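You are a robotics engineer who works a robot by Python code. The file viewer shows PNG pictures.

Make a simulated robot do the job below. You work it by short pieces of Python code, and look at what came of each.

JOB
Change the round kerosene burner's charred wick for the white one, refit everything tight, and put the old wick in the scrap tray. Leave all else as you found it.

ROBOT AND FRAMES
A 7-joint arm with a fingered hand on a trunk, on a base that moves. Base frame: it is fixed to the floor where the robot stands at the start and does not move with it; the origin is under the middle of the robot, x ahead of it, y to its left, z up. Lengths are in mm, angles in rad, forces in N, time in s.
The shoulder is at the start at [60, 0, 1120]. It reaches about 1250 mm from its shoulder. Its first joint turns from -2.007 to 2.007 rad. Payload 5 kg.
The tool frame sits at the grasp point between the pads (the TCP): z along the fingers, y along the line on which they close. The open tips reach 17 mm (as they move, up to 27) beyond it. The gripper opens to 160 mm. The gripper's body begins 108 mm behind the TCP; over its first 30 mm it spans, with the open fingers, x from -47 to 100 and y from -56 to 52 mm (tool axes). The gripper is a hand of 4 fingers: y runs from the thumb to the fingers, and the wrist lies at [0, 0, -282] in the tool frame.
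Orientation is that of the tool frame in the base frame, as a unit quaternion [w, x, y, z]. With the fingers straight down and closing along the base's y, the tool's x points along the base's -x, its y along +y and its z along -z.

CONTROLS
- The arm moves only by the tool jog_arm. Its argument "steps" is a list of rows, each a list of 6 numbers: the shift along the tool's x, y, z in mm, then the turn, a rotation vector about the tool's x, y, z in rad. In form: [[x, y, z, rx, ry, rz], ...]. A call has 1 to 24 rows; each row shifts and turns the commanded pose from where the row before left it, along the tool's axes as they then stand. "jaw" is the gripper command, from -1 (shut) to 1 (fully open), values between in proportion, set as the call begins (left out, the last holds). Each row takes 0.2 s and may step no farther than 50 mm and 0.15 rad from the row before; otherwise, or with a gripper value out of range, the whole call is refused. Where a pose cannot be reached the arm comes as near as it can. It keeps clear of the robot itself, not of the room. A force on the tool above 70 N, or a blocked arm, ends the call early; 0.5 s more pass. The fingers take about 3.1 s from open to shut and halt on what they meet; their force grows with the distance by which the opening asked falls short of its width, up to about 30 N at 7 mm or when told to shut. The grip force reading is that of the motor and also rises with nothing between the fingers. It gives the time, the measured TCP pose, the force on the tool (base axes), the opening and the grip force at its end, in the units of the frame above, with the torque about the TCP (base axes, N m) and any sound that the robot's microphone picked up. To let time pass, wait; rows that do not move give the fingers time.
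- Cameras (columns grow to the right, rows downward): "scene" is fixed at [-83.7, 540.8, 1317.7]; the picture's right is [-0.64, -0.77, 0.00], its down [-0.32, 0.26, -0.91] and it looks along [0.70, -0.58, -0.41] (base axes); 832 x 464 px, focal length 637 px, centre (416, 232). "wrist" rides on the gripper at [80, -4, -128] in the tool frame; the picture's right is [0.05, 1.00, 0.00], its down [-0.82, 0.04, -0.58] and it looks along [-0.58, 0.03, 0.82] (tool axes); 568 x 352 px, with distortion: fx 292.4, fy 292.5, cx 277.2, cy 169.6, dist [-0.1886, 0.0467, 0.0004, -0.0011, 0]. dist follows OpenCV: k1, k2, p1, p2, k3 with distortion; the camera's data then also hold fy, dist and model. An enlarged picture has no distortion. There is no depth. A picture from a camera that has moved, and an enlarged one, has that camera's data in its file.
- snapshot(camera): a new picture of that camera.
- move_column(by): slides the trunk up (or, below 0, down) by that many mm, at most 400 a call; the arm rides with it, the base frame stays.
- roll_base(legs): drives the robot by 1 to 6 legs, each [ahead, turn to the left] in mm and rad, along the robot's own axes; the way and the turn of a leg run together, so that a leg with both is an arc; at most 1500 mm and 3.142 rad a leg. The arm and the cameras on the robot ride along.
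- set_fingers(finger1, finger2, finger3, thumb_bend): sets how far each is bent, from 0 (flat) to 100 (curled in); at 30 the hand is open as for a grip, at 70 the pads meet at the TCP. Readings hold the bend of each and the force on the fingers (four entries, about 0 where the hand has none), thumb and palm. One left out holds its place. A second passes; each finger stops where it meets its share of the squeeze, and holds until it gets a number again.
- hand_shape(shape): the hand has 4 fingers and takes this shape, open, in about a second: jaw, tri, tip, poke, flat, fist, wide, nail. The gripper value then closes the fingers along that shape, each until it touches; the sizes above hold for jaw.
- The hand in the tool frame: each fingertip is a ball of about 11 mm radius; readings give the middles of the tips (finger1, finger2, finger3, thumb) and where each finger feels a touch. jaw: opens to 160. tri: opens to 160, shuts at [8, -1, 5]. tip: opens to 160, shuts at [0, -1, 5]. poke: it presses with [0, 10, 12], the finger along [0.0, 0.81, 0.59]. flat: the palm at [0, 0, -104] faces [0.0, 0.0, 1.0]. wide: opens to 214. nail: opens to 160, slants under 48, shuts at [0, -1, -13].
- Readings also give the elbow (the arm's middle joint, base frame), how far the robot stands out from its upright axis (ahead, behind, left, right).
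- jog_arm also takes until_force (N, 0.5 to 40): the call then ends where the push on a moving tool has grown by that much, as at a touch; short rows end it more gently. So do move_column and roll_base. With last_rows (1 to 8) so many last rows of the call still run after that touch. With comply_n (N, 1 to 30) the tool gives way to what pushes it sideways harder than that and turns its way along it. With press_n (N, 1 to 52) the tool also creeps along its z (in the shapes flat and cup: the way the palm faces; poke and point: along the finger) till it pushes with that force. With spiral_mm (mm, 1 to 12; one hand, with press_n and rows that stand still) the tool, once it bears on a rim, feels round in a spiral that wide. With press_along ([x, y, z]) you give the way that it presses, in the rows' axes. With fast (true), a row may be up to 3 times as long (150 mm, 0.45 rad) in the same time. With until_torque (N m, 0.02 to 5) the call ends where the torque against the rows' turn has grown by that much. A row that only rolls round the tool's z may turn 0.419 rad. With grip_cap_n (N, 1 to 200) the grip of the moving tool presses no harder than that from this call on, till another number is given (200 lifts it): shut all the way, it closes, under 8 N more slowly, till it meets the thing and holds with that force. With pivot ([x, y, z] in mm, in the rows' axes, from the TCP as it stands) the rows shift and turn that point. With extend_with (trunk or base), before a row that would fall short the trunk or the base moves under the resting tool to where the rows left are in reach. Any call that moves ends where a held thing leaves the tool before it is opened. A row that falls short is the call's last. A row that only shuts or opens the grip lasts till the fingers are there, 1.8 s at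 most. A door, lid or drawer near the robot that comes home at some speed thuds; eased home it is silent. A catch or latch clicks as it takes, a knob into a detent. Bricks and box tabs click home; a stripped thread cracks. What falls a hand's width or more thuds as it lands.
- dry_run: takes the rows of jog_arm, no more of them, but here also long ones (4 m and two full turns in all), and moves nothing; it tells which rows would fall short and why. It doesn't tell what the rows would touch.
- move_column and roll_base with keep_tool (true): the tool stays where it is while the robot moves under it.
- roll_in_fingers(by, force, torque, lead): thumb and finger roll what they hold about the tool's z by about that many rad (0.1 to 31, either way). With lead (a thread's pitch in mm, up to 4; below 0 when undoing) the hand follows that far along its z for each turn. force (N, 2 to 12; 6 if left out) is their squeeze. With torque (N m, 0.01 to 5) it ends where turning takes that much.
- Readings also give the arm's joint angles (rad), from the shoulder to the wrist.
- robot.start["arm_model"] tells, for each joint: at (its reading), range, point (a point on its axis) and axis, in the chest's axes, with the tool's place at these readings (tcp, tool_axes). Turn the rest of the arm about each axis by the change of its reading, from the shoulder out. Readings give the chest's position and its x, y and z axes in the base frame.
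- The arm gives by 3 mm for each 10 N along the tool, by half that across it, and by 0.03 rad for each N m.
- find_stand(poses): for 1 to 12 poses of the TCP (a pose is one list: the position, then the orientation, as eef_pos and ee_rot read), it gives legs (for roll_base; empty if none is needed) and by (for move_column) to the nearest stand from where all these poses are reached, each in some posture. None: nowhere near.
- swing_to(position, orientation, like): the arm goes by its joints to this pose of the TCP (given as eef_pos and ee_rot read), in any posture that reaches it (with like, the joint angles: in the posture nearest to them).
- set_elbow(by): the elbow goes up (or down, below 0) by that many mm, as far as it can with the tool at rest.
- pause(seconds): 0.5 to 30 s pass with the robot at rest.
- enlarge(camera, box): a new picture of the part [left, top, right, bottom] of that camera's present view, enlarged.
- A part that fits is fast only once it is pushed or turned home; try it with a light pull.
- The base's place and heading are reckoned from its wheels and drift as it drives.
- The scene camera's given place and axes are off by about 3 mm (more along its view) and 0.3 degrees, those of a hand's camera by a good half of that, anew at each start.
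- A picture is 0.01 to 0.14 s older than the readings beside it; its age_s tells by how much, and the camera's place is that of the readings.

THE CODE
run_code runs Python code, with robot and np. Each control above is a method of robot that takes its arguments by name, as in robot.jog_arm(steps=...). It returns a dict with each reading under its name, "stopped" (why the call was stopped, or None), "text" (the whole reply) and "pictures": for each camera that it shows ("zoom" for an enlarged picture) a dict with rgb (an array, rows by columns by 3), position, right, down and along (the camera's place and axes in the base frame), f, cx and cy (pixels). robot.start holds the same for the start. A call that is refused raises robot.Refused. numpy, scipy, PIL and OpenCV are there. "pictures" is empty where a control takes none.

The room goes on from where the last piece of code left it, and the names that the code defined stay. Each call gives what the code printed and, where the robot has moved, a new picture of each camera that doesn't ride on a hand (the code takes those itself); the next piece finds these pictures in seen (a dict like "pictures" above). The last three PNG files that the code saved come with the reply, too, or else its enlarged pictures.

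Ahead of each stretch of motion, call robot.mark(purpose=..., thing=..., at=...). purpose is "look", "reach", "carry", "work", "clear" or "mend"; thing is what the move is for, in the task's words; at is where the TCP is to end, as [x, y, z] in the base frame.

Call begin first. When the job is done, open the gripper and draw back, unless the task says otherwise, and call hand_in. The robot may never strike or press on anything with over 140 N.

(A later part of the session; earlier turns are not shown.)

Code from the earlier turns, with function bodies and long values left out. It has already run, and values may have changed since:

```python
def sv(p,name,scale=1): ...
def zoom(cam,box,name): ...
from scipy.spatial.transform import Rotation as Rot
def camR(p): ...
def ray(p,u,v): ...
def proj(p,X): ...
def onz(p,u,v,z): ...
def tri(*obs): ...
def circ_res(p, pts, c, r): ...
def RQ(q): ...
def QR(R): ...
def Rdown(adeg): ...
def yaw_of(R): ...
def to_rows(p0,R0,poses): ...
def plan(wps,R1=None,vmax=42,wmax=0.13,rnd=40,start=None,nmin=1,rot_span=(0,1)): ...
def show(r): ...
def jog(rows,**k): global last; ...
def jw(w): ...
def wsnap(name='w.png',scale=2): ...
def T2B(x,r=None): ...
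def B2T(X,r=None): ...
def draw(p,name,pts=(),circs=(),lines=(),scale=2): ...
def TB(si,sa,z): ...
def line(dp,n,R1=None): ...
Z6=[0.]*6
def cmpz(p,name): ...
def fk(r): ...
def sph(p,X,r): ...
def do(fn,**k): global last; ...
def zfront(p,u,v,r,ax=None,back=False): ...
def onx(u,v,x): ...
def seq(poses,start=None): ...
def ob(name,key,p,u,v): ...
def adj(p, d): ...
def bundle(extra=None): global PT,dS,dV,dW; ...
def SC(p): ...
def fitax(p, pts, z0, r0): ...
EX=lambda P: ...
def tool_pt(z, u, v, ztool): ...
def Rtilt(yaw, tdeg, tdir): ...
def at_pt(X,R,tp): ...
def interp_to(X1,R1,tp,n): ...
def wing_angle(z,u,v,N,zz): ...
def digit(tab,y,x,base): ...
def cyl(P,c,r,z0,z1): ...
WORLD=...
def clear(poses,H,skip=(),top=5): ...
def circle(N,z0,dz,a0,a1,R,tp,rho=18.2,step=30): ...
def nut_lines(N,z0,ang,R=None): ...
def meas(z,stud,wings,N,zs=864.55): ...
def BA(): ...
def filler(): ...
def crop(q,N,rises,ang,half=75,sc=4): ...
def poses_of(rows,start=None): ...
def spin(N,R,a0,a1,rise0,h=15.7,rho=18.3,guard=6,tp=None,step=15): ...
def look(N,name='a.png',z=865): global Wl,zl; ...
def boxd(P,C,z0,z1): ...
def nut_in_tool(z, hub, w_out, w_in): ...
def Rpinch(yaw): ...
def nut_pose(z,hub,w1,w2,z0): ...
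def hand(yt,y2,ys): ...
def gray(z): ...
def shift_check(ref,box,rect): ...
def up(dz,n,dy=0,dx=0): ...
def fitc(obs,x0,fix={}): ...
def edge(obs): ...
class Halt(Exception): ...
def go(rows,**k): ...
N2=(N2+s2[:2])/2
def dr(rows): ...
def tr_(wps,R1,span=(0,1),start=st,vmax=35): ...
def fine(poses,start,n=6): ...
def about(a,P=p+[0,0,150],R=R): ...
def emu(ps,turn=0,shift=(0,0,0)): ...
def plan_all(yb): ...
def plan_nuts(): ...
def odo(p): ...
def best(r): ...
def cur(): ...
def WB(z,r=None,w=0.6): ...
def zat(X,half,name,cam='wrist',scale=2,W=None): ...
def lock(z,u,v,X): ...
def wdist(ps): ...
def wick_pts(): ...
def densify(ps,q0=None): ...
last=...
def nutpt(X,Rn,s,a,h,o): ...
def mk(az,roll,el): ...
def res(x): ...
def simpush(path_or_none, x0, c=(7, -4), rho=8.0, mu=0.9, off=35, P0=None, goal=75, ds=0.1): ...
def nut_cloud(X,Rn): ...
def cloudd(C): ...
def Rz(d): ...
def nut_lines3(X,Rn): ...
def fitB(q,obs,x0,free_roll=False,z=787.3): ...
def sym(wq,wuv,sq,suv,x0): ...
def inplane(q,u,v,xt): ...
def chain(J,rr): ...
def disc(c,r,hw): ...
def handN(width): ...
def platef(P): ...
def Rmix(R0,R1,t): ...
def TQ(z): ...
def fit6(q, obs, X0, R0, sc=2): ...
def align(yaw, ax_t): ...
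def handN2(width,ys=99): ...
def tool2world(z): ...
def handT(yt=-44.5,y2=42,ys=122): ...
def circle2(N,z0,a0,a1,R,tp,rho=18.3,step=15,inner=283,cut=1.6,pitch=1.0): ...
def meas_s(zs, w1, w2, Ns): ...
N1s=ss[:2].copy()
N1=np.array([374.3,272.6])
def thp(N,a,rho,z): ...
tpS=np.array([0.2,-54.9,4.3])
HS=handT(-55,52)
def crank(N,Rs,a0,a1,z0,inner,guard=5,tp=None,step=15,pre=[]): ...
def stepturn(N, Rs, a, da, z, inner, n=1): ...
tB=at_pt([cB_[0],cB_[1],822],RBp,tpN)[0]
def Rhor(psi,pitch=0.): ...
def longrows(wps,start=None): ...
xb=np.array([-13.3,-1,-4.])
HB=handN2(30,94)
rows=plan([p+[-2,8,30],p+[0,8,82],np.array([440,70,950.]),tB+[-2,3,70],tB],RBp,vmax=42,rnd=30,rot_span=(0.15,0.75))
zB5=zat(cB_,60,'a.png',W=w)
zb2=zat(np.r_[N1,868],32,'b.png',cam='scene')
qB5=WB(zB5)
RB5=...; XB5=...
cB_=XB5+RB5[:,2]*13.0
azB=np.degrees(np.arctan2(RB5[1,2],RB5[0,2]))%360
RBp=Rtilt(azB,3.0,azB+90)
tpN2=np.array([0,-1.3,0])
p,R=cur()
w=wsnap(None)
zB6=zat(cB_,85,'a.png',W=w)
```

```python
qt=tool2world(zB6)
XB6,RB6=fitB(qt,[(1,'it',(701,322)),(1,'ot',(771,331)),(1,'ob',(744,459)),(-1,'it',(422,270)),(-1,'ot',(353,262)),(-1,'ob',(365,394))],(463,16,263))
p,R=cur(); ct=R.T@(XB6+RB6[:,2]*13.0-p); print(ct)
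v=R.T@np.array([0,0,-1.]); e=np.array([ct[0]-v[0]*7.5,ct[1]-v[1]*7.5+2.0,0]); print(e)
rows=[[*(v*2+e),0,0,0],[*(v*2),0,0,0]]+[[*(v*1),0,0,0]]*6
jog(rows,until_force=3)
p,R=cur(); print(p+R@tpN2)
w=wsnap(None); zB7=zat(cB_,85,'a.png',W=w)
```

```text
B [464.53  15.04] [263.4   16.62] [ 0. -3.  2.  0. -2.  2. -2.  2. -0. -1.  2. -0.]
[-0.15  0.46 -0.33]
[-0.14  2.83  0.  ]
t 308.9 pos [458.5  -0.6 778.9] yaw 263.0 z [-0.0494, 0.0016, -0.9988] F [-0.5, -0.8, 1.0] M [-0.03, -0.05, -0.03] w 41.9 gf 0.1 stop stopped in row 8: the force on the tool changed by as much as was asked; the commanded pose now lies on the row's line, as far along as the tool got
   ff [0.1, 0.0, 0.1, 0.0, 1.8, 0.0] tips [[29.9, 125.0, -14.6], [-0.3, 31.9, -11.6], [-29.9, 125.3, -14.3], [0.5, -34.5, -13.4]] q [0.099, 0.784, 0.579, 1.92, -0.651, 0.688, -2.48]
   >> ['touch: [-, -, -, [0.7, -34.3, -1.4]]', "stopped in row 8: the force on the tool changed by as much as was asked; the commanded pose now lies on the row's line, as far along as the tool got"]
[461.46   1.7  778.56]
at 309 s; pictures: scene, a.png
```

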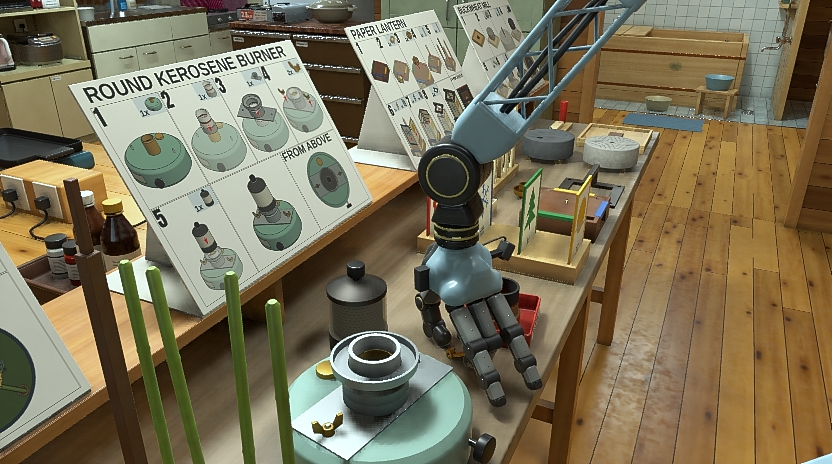

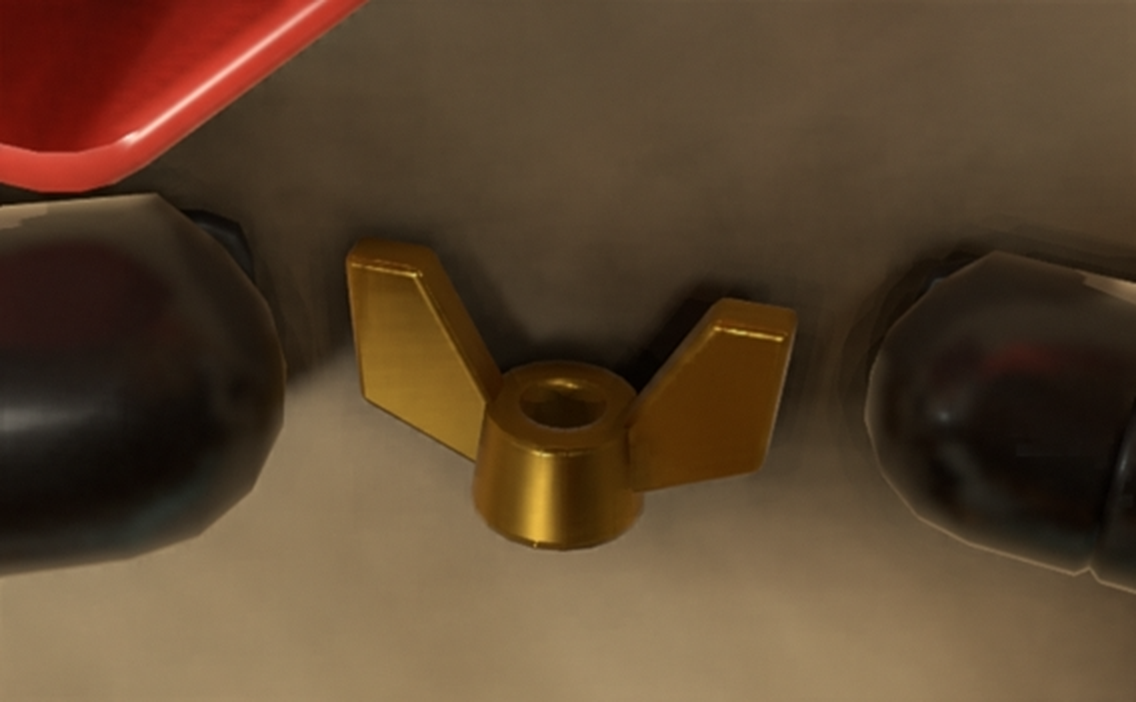

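```python
jog([Z6]*2,jaw=-1,grip_cap_n=6,press_n=3)
w=wsnap(None); zB8=zat(cB_,85,'a.png',W=w)
```

```text
t 310.9 pos [457.7  -0.3 780.9] yaw 263.1 z [-0.0536, 0.0032, -0.9986] F [-1.8, -0.3, 4.8] M [0.02, 0.34, -0.01] w 24.8 gf 5.7 stop None
   ff [1.9, 4.8, 1.6, 0.1, 5.3, 0.0] tips [[29.6, 108.9, -3.0], [0.2, 21.8, -12.2], [-30.2, 109.1, -3.3], [0.0, -27.1, -14.5]] q [0.101, 0.785, 0.583, 1.918, -0.648, 0.695, -2.484]
   >> ['mean force: [-0.86, 0.18, 2.52]', 'touch: [[29.7, 107.8, 6.1], [1.5, 14.4, -9.5], [-30.3, 107.4, 6.0], [4.6, -18.9, -3.2]]']
at 311 s; pictures: scene, a.png
```

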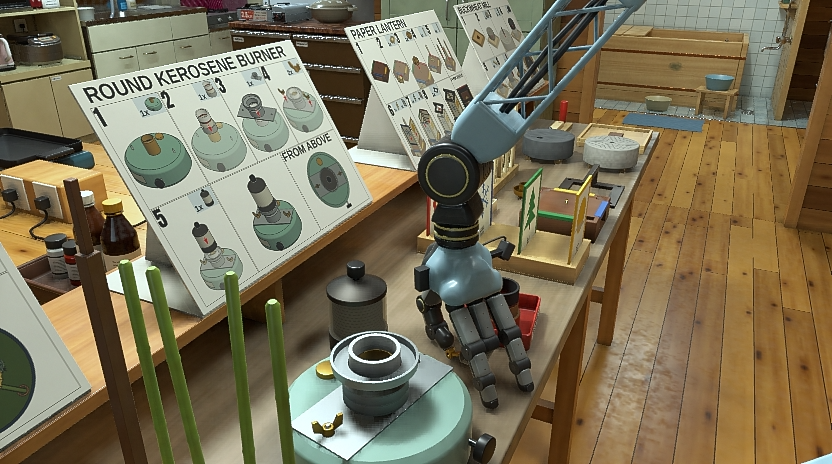

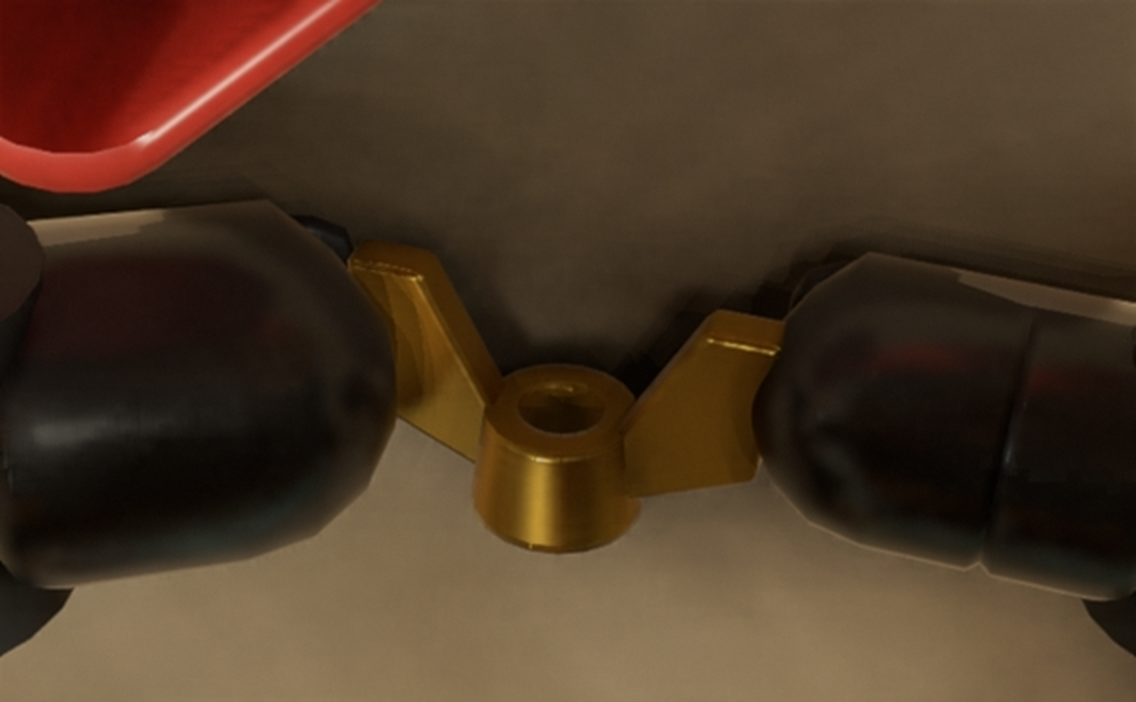

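```python
robot.mark(purpose='carry',thing='wing nut (right stud)',at=[round(N2[0],1),round(N2[1],1),872])
go(up(24,3)+[Z6])
w=wsnap(None); p,R=cur(); zB9=zoom('wrist',[192,100,362,205],'a.png'); sv(zB9,'a.png',2); zs9=zat(p,35,'b.png',cam='scene')
```

```text
t 312.1 pos [458.2  -0.7 802.5] yaw 263.1 z [-0.0495, 0.0016, -0.9988] F [0.6, -0.2, 0.5] M [-0.04, -0.01, 0.0] w 24.6 gf 6.0 stop None
   ff [0.0, 4.6, 0.1, 0.0, 4.8, 0.1] tips [[30.6, 94.8, 4.7], [0.1, 21.1, -11.9], [-30.1, 95.1, 4.5], [0.1, -27.8, -12.9]] q [0.12, 0.752, 0.607, 1.922, -0.625, 0.721, -2.499]
   >> ['touch: [-, [1.3, 12.6, -9.6], -, [5.5, -19.2, -2.6]]']
at 312 s; pictures: scene, a.png, b.png
```

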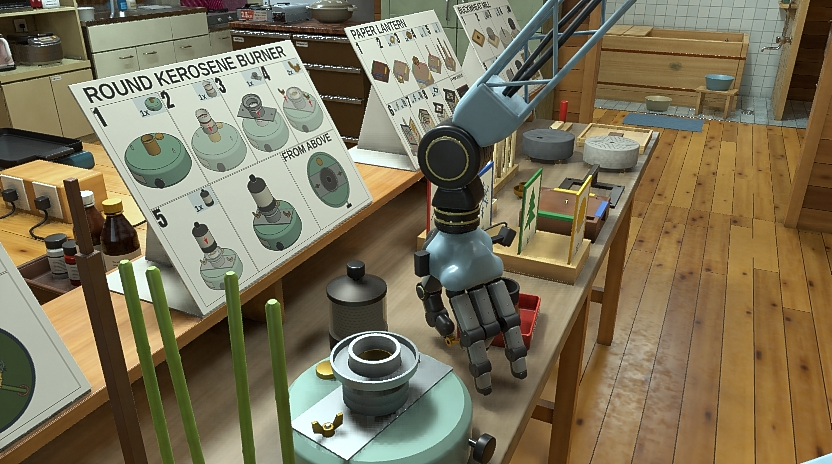

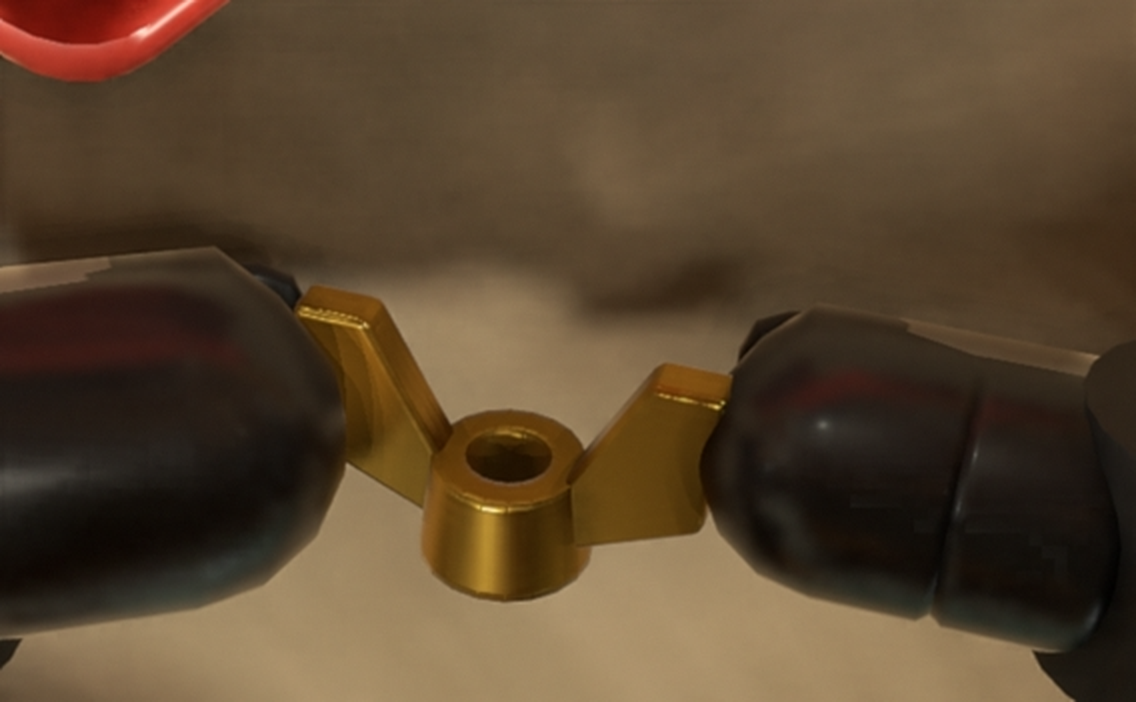

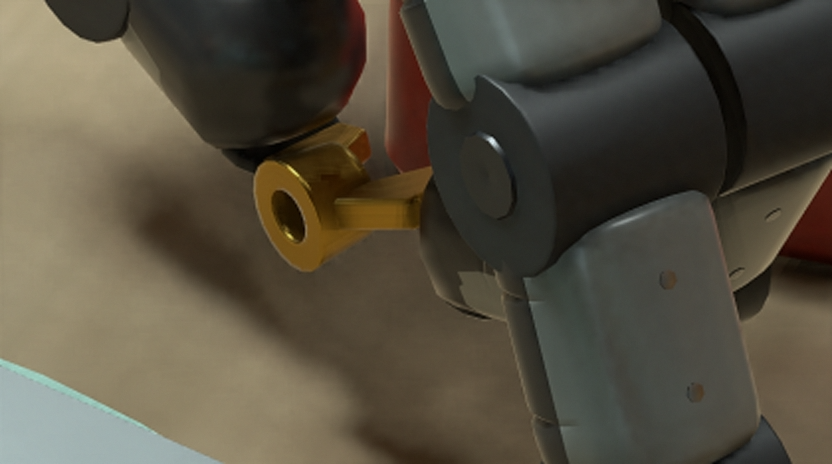

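```python
# nut frame in tool: x_nut = toward finger (+y tool), axis = +x tool, y_nut = axis x x_nut = +z tool -> upper face is o=-1
RB0t=np.c_[[0,1,0],[0,0,1],[1,0,0.]]
o8=[(1,'it',-1,(704,338)),(1,'it',1,(718,310)),(1,'ob',-1,(754,480)),(-1,'it',-1,(422,276)),(-1,'ot',-1,(349,262)),(-1,'it',1,(434,250)),(-1,'ot',1,(362,240)),(0,'ht',0,(562,413))]
X8,R8=fit6(TQ(zB8),o8,np.array([-13,-2,-6.]),RB0t)
o9=[(1,'it',-1,(654,391)),(1,'it',1,(664,363)),(1,'ob',-1,(700,531)),(-1,'it',-1,(368,329)),(-1,'ot',-1,(296,311)),(-1,'it',1,(381,299)),(-1,'ot',1,(312,285)),(0,'ht',0,(509,459))]
X9,R9=fit6(TQ(zB9),o9,np.array([-13,-2,-6.]),RB0t)
draw(TQ(zB9),'a.png',lines=nut_lines3(X9,R9))
p,R=cur(); draw(SC(zs9),'b.png',lines=nut_lines3(p+R@X9,R@R9),scale=1)
```

```text
base [-13.16  -3.73  -7.93] axis [0.999, -0.012, -0.048] wing [-0.002, 0.959, -0.284] res [3, -2, 0, 1, -2, 0, -5, 0, -1, 0, 0, 3, 4, -1, 1, -2]
base [-13.71  -4.13  -6.19] axis [0.995, -0.006, -0.096] wing [-0.021, 0.96, -0.28] res [0, 0, 2, 1, -2, -1, -3, -3, 0, 0, 0, 2, 1, 1, 1, 0]
at 312 s; pictures: a.png, b.png
```

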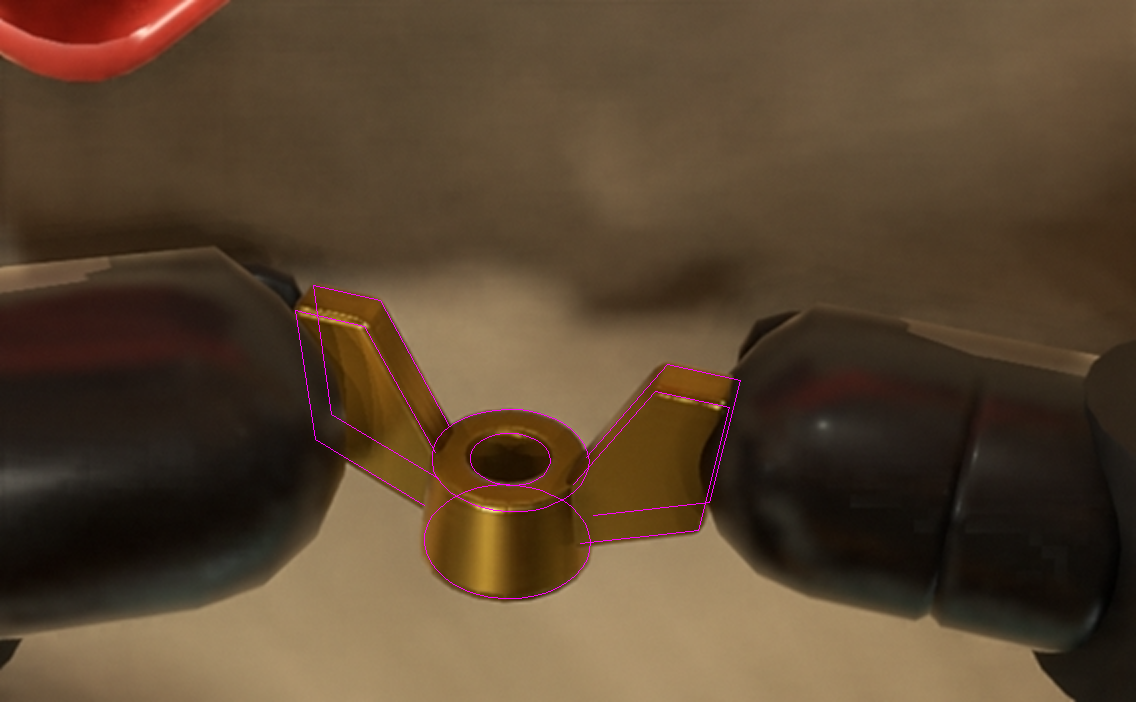

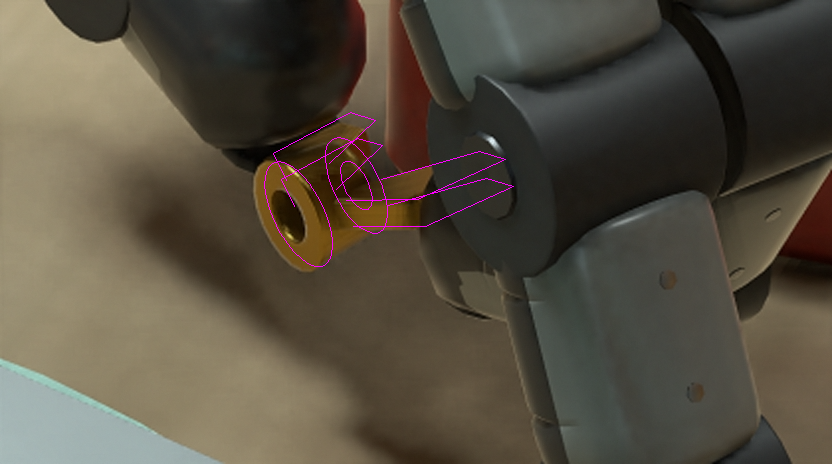

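```python
def upright(Rnear,ax_t):
    a=Rnear@ax_t; c=np.cross(a,[0,0,1.]); s=np.linalg.norm(c)
    return Rot.from_rotvec(c/s*np.arctan2(s,a[2])).as_matrix()@Rnear
p,R=cur()
Rf=upright(Rhor(62),R9[:,2]); preB=at_pt([*N2,882],Rf,X9)[0]
top=np.array([452,15,955.])
rows=plan([top],None,vmax=42)
st=poses_of(rows)[-1]
rollrows=[[0,0,0,0,0,a] for a in (0.15,0.3,0.38,0.38,0.38,0.38,0.3,0.2)]
rows+=rollrows; st=poses_of(rows)[-1]; print(yaw_of(st[1]))
r3=plan([np.array([425,62,945.]),preB+[-3,-14,14],preB],Rf,vmax=20,wmax=0.145,rnd=25,start=st,rot_span=(0,0.86))
rows+=r3; print(len(rows),len(r3))
HB=handN2(25,95)
ps=densify(poses_of(rows)); print(clear(ps[4:],HB,skip=('nutB',),top=6))
print(np.array([q[0] for q in poses_of(rows)]).round(0).tolist())
PS=poses_of(rows); idx=[len(rows)-len(r3)-9,len(rows)-len(r3)-5,len(rows)-len(r3)-1]+list(range(len(rows)-len(r3),len(rows)))
print(robot.dry_run(steps=longrows([PS[i] for i in idx]))['text'][:300])
```

```text
121.63922696947596
30 16
[(('thumb', 'collar'), 9.0), (('f3', 'chimney'), 21.0), (('thumb', 'neck'), 21.3), (('thumb', 'tray'), 22.5), (('thumb', 'newwick'), 29.3), (('thumb', 'plate'), 29.9)]
[[459.0, 3.0, 815.0], [457.0, 5.0, 843.0], [456.0, 8.0, 878.0], [454.0, 11.0, 914.0], [453.0, 14.0, 941.0], [452.0, 15.0, 955.0], [452.0, 15.0, 955.0], [452.0, 15.0, 955.0], [452.0, 15.0, 955.0], [452.0, 15.0, 955.0], [452.0, 15.0, 955.0], [452.0, 15.0, 955.0], [452.0, 15.0, 955.0], [452.0, 15.0, 955.0], [450.0, 18.0, 954.0], [447.0, 24.0, 953.0], [442.0, 32.0, 951.0], [437.0, 40.0, 950.0], [433.0, 49.0, 948.0], [429.0, 57.0, 945.0], [426.0, 65.0, 941.0], [423.0, 72.0, 937.0], [421.0, 80.0, 932.0], [419.0, 88.0, 926.0], [417.0, 95.0, 920.0], [415.0, 102.0, 915.0], [414.0, 110.0, 909.0], [414.0, 117.0, 903.0], [415.0, 122.0, 898.0], [416.0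, 124.0, 895.0]]
every row is in reach
fingertips at the last pose, as now bent (base frame): [[502.0, 83.0, 926.0], [427.0, 101.0, 898.0], [499.0, 78.0, 866.0], [384.0, 123.0, 899.0]]
at 312 s; pictures: scene
```

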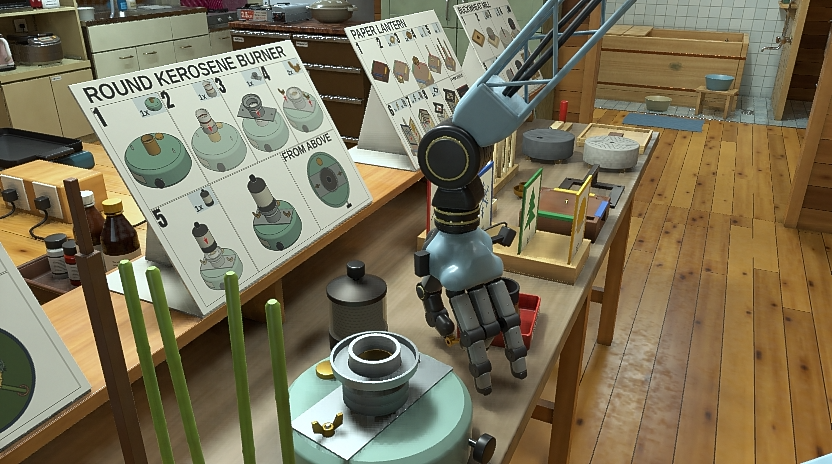

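```python
robot.mark(purpose='carry',thing='wing nut (right stud)',at=at_pt([*N2,858],Rf,X9)[0].round(1).tolist())
n1=len(rows)-len(r3)
go(rows[:n1])
assert last['finger forces'][1]>2 and last['grip_width']>20
go(rows[n1:]+[Z6,Z6])
w=wsnap('w.png'); zB10=zoom('wrist',[202,125,352,218],'a.png'); sv(zB10,'a.png',2); zs10=zat(np.r_[N2,876],35,'b.png',cam='scene')
```

```text
t 315.4 pos [450.8  11.1 954.9] yaw 121.6 z [-0.0542, 0.0096, -0.9985] F [0.2, 0.1, 0.8] M [-0.01, 0.0, -0.02] w 24.2 gf 6.6 stop None
   ff [0.1, 5.4, 0.0, 0.0, 5.3, 0.0] tips [[30.6, 94.8, 4.7], [0.5, 21.8, -12.3], [-30.1, 95.1, 4.5], [-0.6, -27.5, -13.3]] q [-0.19, 0.436, 0.216, 1.885, -0.103, 0.885, -0.445]
   >> ['touch: [-, [0.6, 14.0, -10.4], -, [5.6, -19.2, -2.1]]']
t 319.1 pos [413.4 121.1 897.1] yaw 54.5 z [0.4638, 0.8812, -0.0915] F [-0.3, -1.5, -0.1] M [-0.02, 0.03, -0.02] w 24.2 gf 5.9 stop None
   ff [0.0, 5.0, 0.0, 0.0, 4.9, 0.1] tips [[30.6, 94.8, 4.7], [0.5, 21.8, -12.3], [-30.1, 95.1, 4.5], [-0.6, -27.5, -13.3]] q [0.567, 1.028, 0.688, 2.288, 1.576, 0.904, -1.606]
   >> ['mean force: [0.08, 0.27, 0.18]', 'touch: [-, [1.2, 14.5, -10.1], -, [5.5, -19.1, -2.0]]']
at 319 s; pictures: scene, w.png, a.png, b.png
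```

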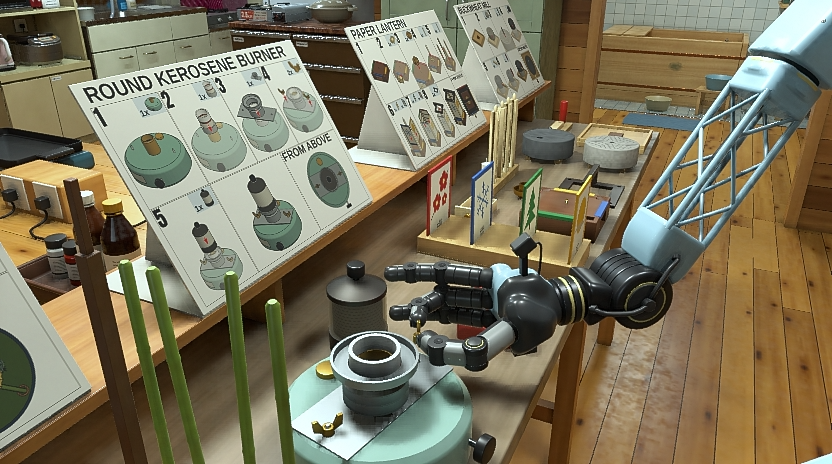

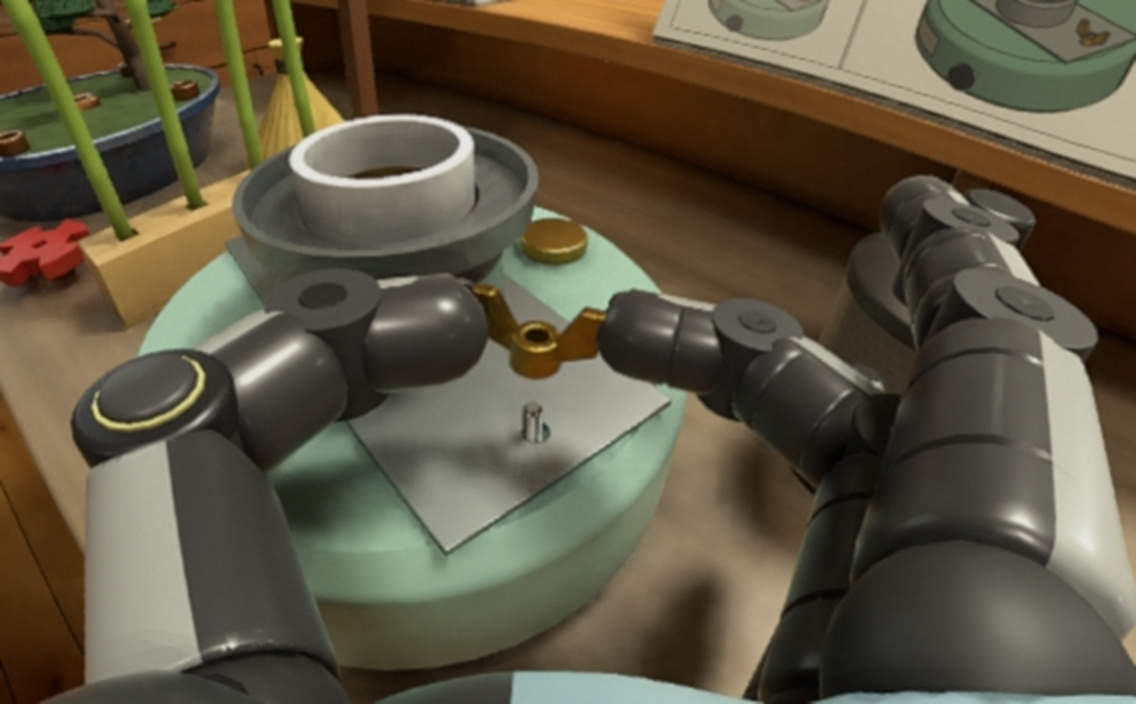

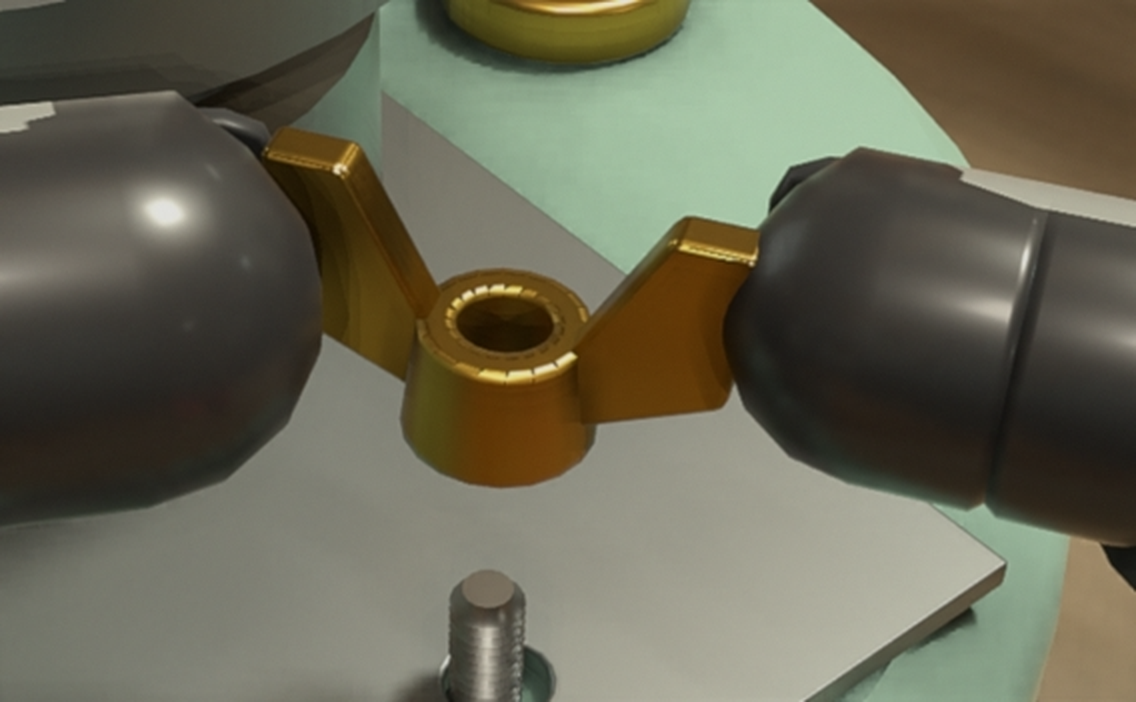

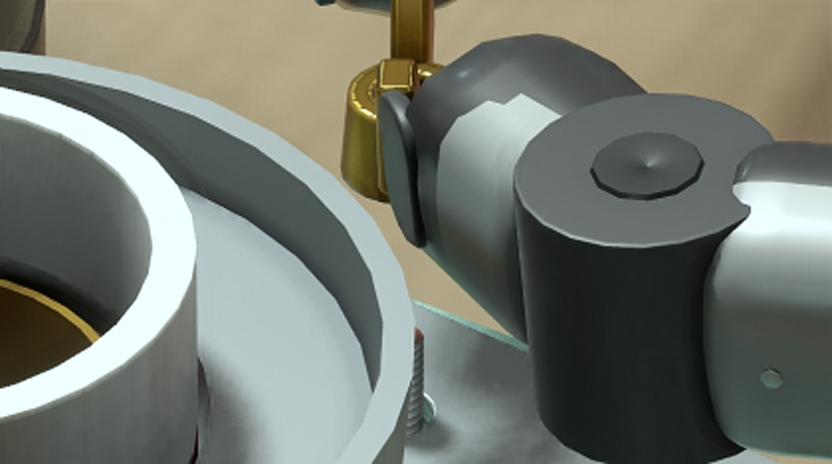

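```python
o10=[(1,'it',-1,(672,247)),(1,'it',1,(686,216)),(1,'ob',-1,(724,407)),(-1,'it',-1,(345,178)),(-1,'ot',-1,(262,156)),(-1,'it',1,(361,143)),(-1,'ot',1,(281,126)),(0,'ht',0,(505,325))]
X10,R10=fit6(TQ(zB10),o10,X9,R9)
p,R=cur(); nb=p+R@X10; print('nut base',nb,'axis',R@R10[:,2],'wing',np.degrees(np.arctan2(*(R@R10[:,0])[1::-1]))%360)
q=tool2world(zB10)
for z in (863.5,864.55,865.5): print(z,onz(q,488/2,589/2,z))
S=SC(zs10); st=onz(q,244,294.5,864.55)
L=[np.array([[*(c[:2]+3*np.array([np.cos(a),np.sin(a)])),z] for a in np.linspace(0,6.283,30)]) for c in (st,) for z in (853.5,858,863.7)]
draw(S,'b.png',lines=nut_lines3(nb,R@R10)+L,scale=1); print(N2)
```

```text
base [-13.37  -3.9   -6.26] axis [0.995, 0.0, -0.099] wing [-0.027, 0.962, -0.272] res [2, 1, 0, 1, -2, -1, -3, -4, 1, 0, -1, 2, 1, 2, 2, 0]
nut base [407.4  119.09 882.96] axis [ 0.01 -0.01  1.  ] wing 316.5225714930674
863.5 [407.48 120.79 863.5 ]
864.55 [407.04 119.92 864.55]
865.5 [406.64 119.14 865.5 ]
[408.77 119.82]
at 319 s; pictures: b.png
```

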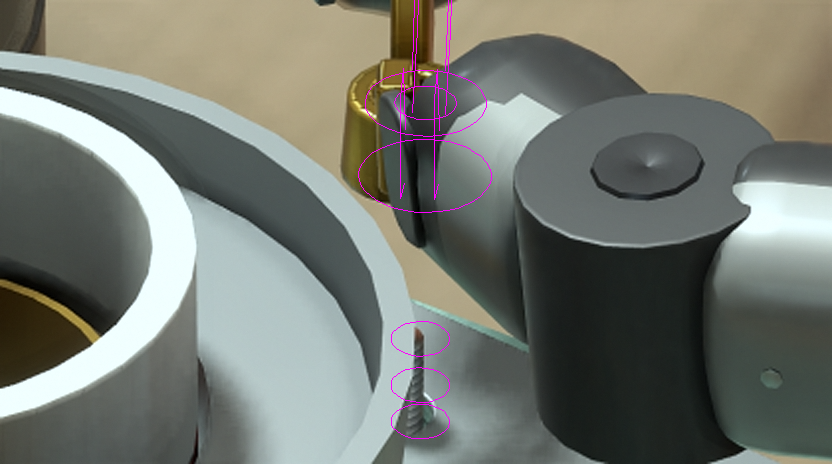

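```python
p,R=cur(); nb=p+R@X10
Rn=upright(R,R10[:,2]); tx=nb[:2]+[0,1.45]
jog(seq([at_pt([*tx,z],Rn,X10) for z in (879,874,870,868)])+[Z6],until_force=2.5)
zB11=zoom('wrist',[202,125,352,218],'a.png'); sv(zB11,'a.png',2); zs11=zat(np.r_[N2,868],25,'b.png',cam='scene')
```

```text
t 320.3 pos [413.3 123.8 881.7] yaw 64.1 z [0.4647, 0.8802, -0.096] F [0.0, 0.0, -0.3] M [-0.03, 0.0, 0.01] w 24.2 gf 5.5 stop None
   ff [0.0, 5.1, 0.1, 0.0, 4.9, 0.1] tips [[30.6, 94.8, 4.7], [0.5, 21.8, -12.3], [-30.1, 95.1, 4.5], [-0.6, -27.5, -13.3]] q [0.557, 1.056, 0.675, 2.278, 1.58, 0.899, -1.648]
   >> ['touch: [-, [1.4, 14.2, -10.1], -, [6.4, -19.3, -2.2]]']
at 320 s; pictures: scene, a.png, b.png
```

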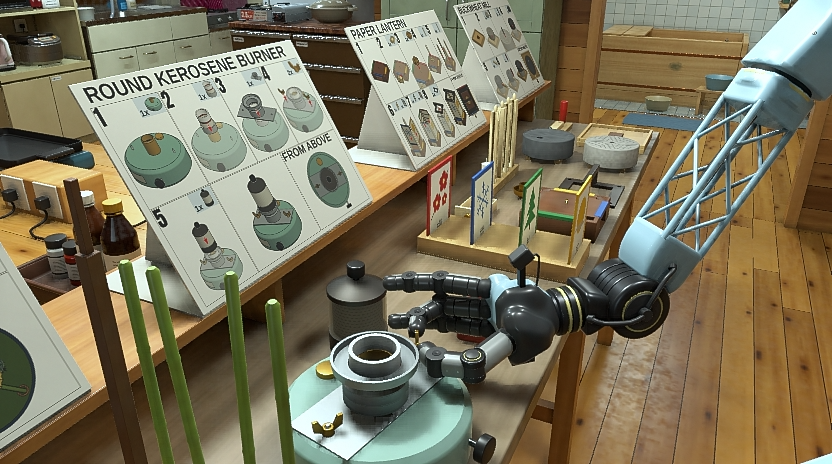

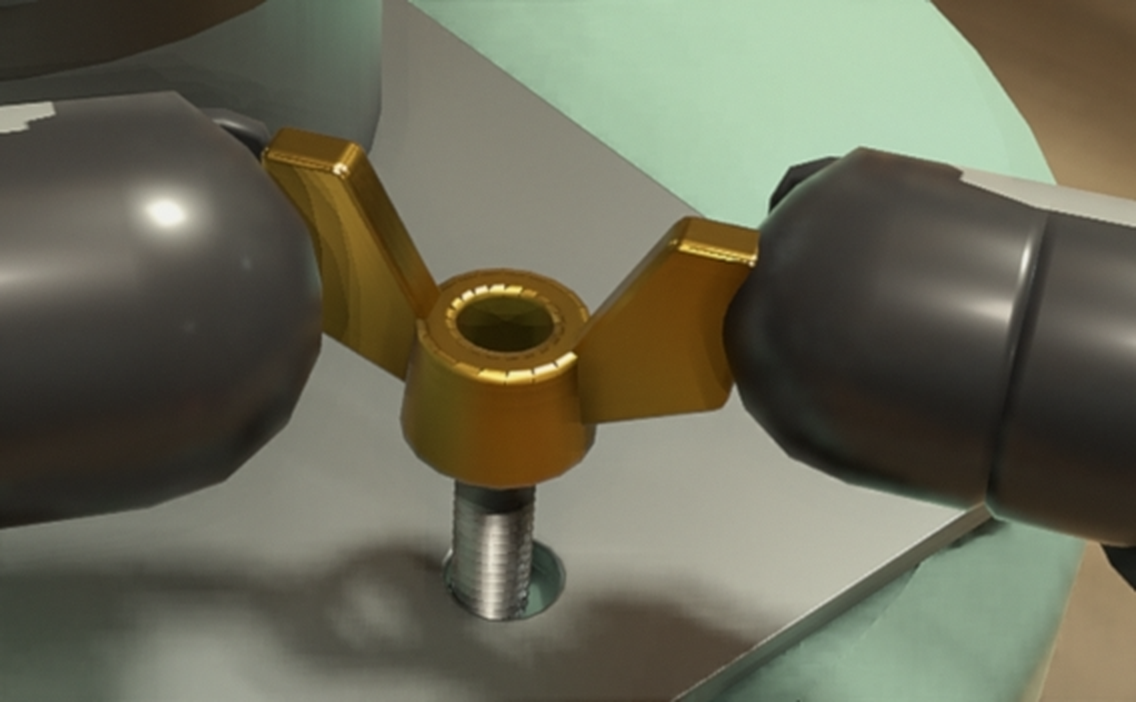

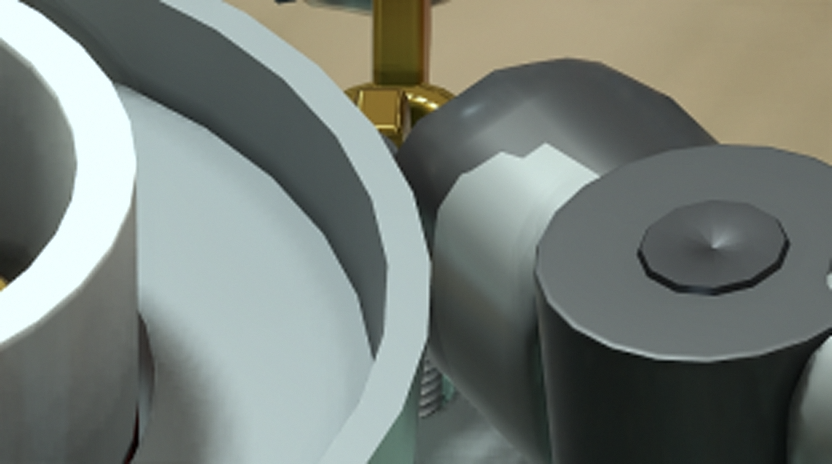

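```python
p,R=cur(); print(p+R@X10)
v=R.T@np.array([0,0,-1.]); e=np.array([0,-0.2,-0.2])
jog([[*(v*1.5+e),0,0,0]]+[[*(v*1.0),0,0,0]]*10,until_force=2)
p,R=cur(); print(p+R@X10)
zB12=zoom('wrist',[202,125,352,218],'a.png'); sv(zB12,'a.png',2)
```

```text
[408.05 120.58 868.34]
t 322.9 pos [413.  122.8 870.3] yaw 65.2 z [0.4665, 0.8793, -0.0955] F [-0.6, -0.6, 0.8] M [-0.02, -0.01, 0.0] w 24.3 gf 5.8 stop None
   ff [0.1, 4.9, 0.0, 0.0, 5.2, 0.1] tips [[30.6, 94.8, 4.7], [0.5, 21.8, -12.3], [-30.1, 95.1, 4.5], [-0.6, -27.5, -13.3]] q [0.552, 1.08, 0.665, 2.269, 1.576, 0.897, -1.663]
   >> ['touch: [-, [0.4, 14.2, -10.2], -, [3.7, -19.6, -2.0]]']
[407.72 120.47 857.09]
at 323 s; pictures: scene, a.png
```

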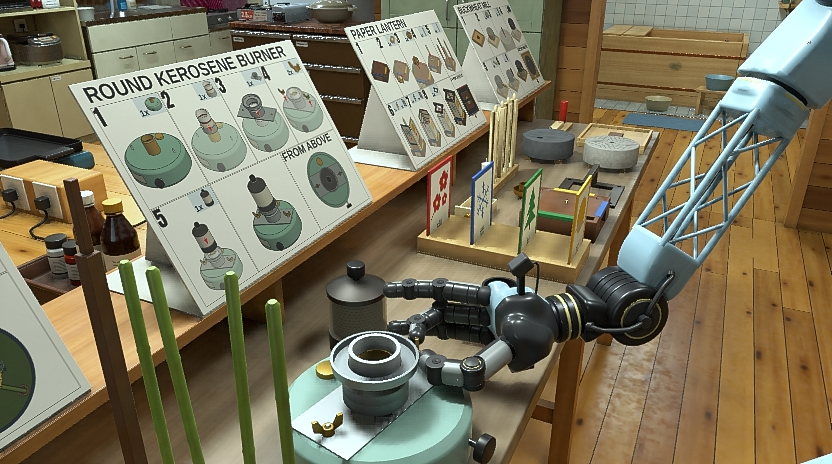

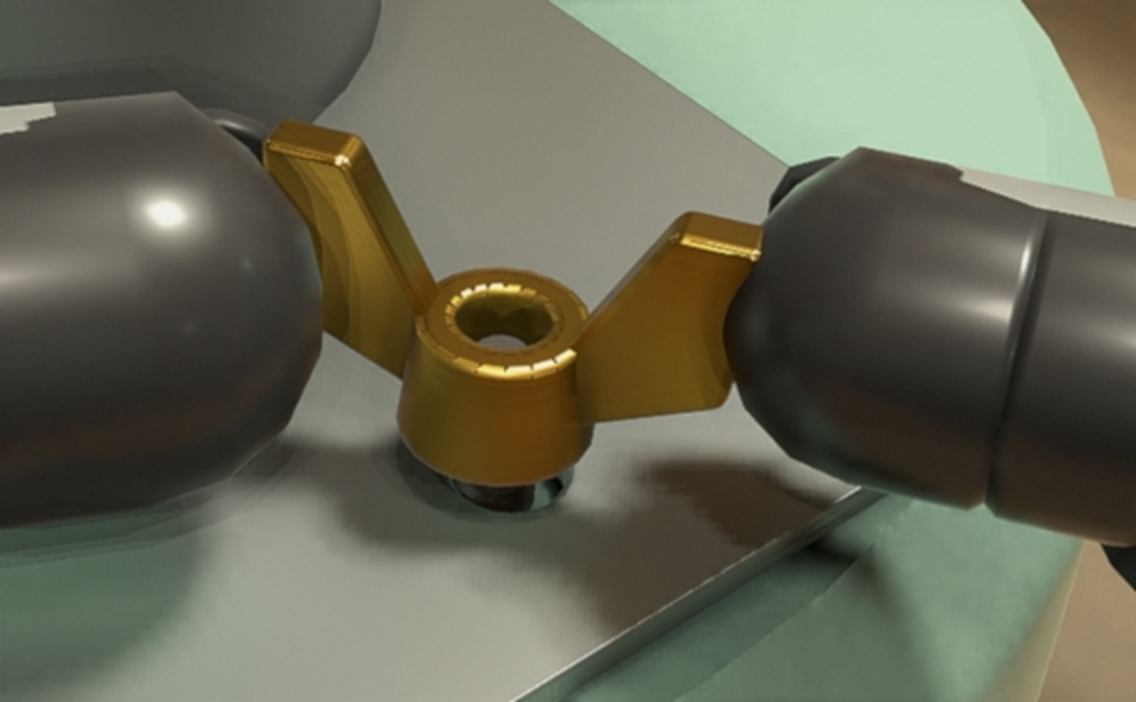

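```python
N2=np.array([408.4,120.3]); WORLD['nutB']=cloudd(nut_cloud(np.r_[N2,857.5],Rz(316.5)))
for yaw,tl,td in ((252,14,291),(258,14,291),(246,14,291),(252,16,291)):
    Rs=Rtilt(yaw,tl,td); ps=circle2(N2,874.2,0,-360,Rs,tpS,step=20,pitch=0,inner=103)+circle2(N2,870,0,-360,Rs,tpS,step=20,pitch=0,inner=103)
    print(yaw,tl,clear(ps,HS,skip=('nutB','table','neck','cards','shelf','sheet'),top=5))
RS2=Rtilt(252,14,291)
p,R=cur()
st2=at_pt(thp(N2,226,20.5,900),RS2,tpS)[0]; print(st2)
top=np.array([395,70,960.])
Rtop=Rot.from_rotvec([0,0,0]).as_matrix()@Rtilt(120,14,291)
r1=plan([p+[0,-3,24]-R[:,2]*6,p+[-8,-30,70],top],Rtop,vmax=22,wmax=0.147,rnd=20,rot_span=(0.12,1))
s1=poses_of(r1)[-1]
ang=Rot.from_matrix(s1[1].T@RS2).as_rotvec(); print(len(r1),ang)
wts=np.array([0.6,1,1,1,1,1,0.6]); wts/=wts.sum(); cw=np.cumsum(wts)
end=st2+[0,0,45]
r2=to_rows(*s1,[(top+(end-top)*c,s1[1]@Rot.from_rotvec(np.array([0,0,ang[2]])*c).as_matrix()) for c in cw])
s2=poses_of(r1+r2)[-1]; r3=plan([st2],RS2,vmax=20,start=s2)
rows=r1+r2+r3; PS=poses_of(rows); print(len(rows),np.round(r2[2],3))
print(clear(densify(PS)[:24],handN(42),top=4)); print(clear(densify(PS)[16:],HS,top=4))
print(robot.dry_run(steps=longrows(PS[1::2]+[PS[-1]]))['text'][:300])
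```

```text
252 14 [(('thumb', 'plate'), 1.6), (('thumb', 'collar'), 3.4), (('thumb', 'tank'), 4.1), (('f2', 'collar'), 16.4), (('thumb', 'newwick'), 16.9)]
258 14 [(('thumb', 'plate'), 1.7), (('thumb', 'collar'), 3.1), (('thumb', 'tank'), 4.2), (('thumb', 'newwick'), 16.9), (('f2', 'tank'), 19.9)]
246 14 [(('thumb', 'plate'), 1.5), (('thumb', 'collar'), 3.8), (('thumb', 'tank'), 4.0), (('f2', 'collar'), 7.9), (('thumb', 'newwick'), 16.9)]
252 16 [(('thumb', 'plate'), 1.7), (('thumb', 'collar'), 3.9), (('thumb', 'tank'), 4.2), (('f2', 'collar'), 16.0), (('thumb', 'newwick'), 16.9)]
[342.75 120.78 912.57]
14 [ 0.   0.  -2.3]
25 [10.86  3.4   2.96  0.   -0.   -0.37]
[(('thumb', 'nutB'), 4.3), (('thumb', 'plate'), 4.9), (('f2', 'nutB'), 6.2), (('thumb', 'tank'), 7.4)]
[(('f3', 'chimney'), 7.4), (('thumb', 'collar'), 10.3), (('thumb', 'nutB'), 18.8), (('thumb', 'neck'), 20.2)]
every row is in reach
fingertips at the last pose, as now bent (base frame): [[243.0, 121.0, 918.0], [323.0, 123.0, 929.0], [262.0, 176.0, 930.0], [369.0, 108.0, 923.0]]
at 323 s; pictures: scene
```

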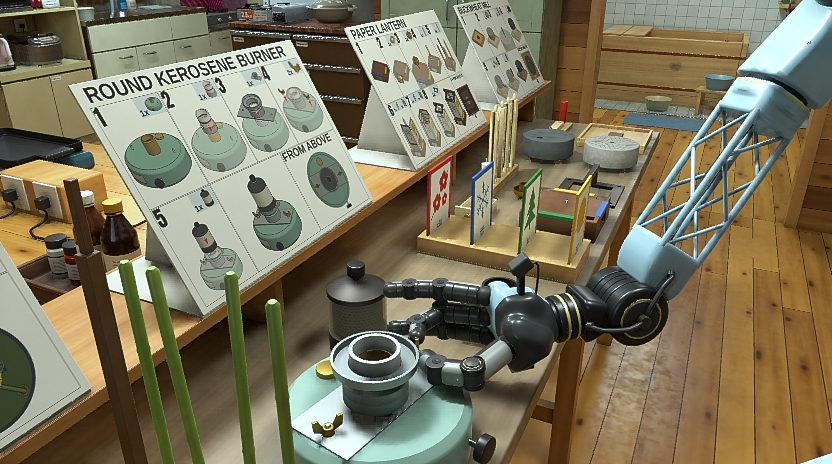

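```python
p,R=cur()
robot.mark(purpose='clear',thing='wing nut (right stud)',at=[385,65,962])
jog([Z6],jaw=jw(40))
assert last['grip_width']>35
zB13=zoom('wrist',[202,125,352,218],'b.png'); sv(zB13,'b.png',2)
p,R=cur()
top=np.array([383,66,962.])
r1=plan([p+[-5,-8,24],p+[-26,-36,70],top],Rtop,vmax=22,wmax=0.147,rnd=20,rot_span=(0.12,1))
s1=poses_of(r1)[-1]; ang=Rot.from_matrix(s1[1].T@RS2).as_rotvec()
r2=to_rows(*s1,[(top+(end-top)*c,s1[1]@Rot.from_rotvec(np.array([0,0,ang[2]])*c).as_matrix()) for c in cw])
s2=poses_of(r1+r2)[-1]; r3=plan([st2],RS2,vmax=20,start=s2)
c1=clear(densify(poses_of(r1)),handN(41),top=6); c2=clear(densify(poses_of(r2+r3,s1),s1),HS,top=4); print(c1,c2)
assert min(v for k,v in c1+c2)>3
go(r1)
robot.mark(purpose='reach',thing='wing nut (right stud)',at=(st2-[0,0,26]).round(1).tolist())
go(r2+r3+[Z6],jaw=jw(84))
w=wsnap(None); za=zat(np.r_[N2,868],60,'a.png',W=w)
```

```text
t 324.6 pos [413.  122.9 870.2] yaw 64.7 z [0.4671, 0.8789, -0.0966] F [-0.6, -0.3, -0.2] M [-0.02, -0.03, 0.0] w 39.7 gf 0.1 stop None
   ff [0.0, 0.0, 0.0, 0.0, 0.0, 0.0] tips [[30.2, 123.9, -13.5], [0.4, 30.4, -10.3], [-29.9, 123.9, -14.3], [0.0, -32.7, -14.5]] q [0.552, 1.08, 0.665, 2.269, 1.576, 0.897, -1.663]
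   >> ['mean force: [-0.03, -0.65, 0.14]']
[(('thumb', 'nutB'), 4.4), (('thumb', 'plate'), 4.9), (('f2', 'nutB'), 5.2), (('thumb', 'tank'), 7.4), (('f2', 'tank'), 10.0), (('f2', 'plate'), 10.0)] [(('thumb', 'nutB'), 18.8), (('thumb', 'collar'), 29.3), (('thumb', 'plate'), 31.6), (('thumb', 'tank'), 34.1)]
t 328.7 pos [381.8  61.9 963.5] yaw 119.7 z [-0.0805, 0.2242, -0.9712] F [0.4, -0.4, 0.0] M [0.01, 0.0, -0.01] w 39.5 gf 0.0 stop None
   ff [0.0, 0.1, 0.0, 0.0, 0.1, 0.0] tips [[29.8, 122.1, -12.5], [0.4, 30.4, -10.3], [-29.7, 125.3, -14.7], [0.0, -32.7, -14.5]] q [-0.087, 0.346, 0.311, 2.044, 0.168, 0.848, -0.595]
Traceback (most recent call last):
  File "code183", line 17, in <module>
    go(r2+r3+[Z6],jaw=jw(84))
    ~~^^^^^^^^^^^^^^^^^^^^^^^
  File "code85", line 8, in go
    r=jog(rows[i:i+24],**k)
  File "code7", line 48, in jog
    last=robot.jog_arm(steps=rows[i:i+24],**k); show(last)
Refused: row 1 steps farther than a row can; nothing moved
at 329 s; pictures: scene, b.png
```

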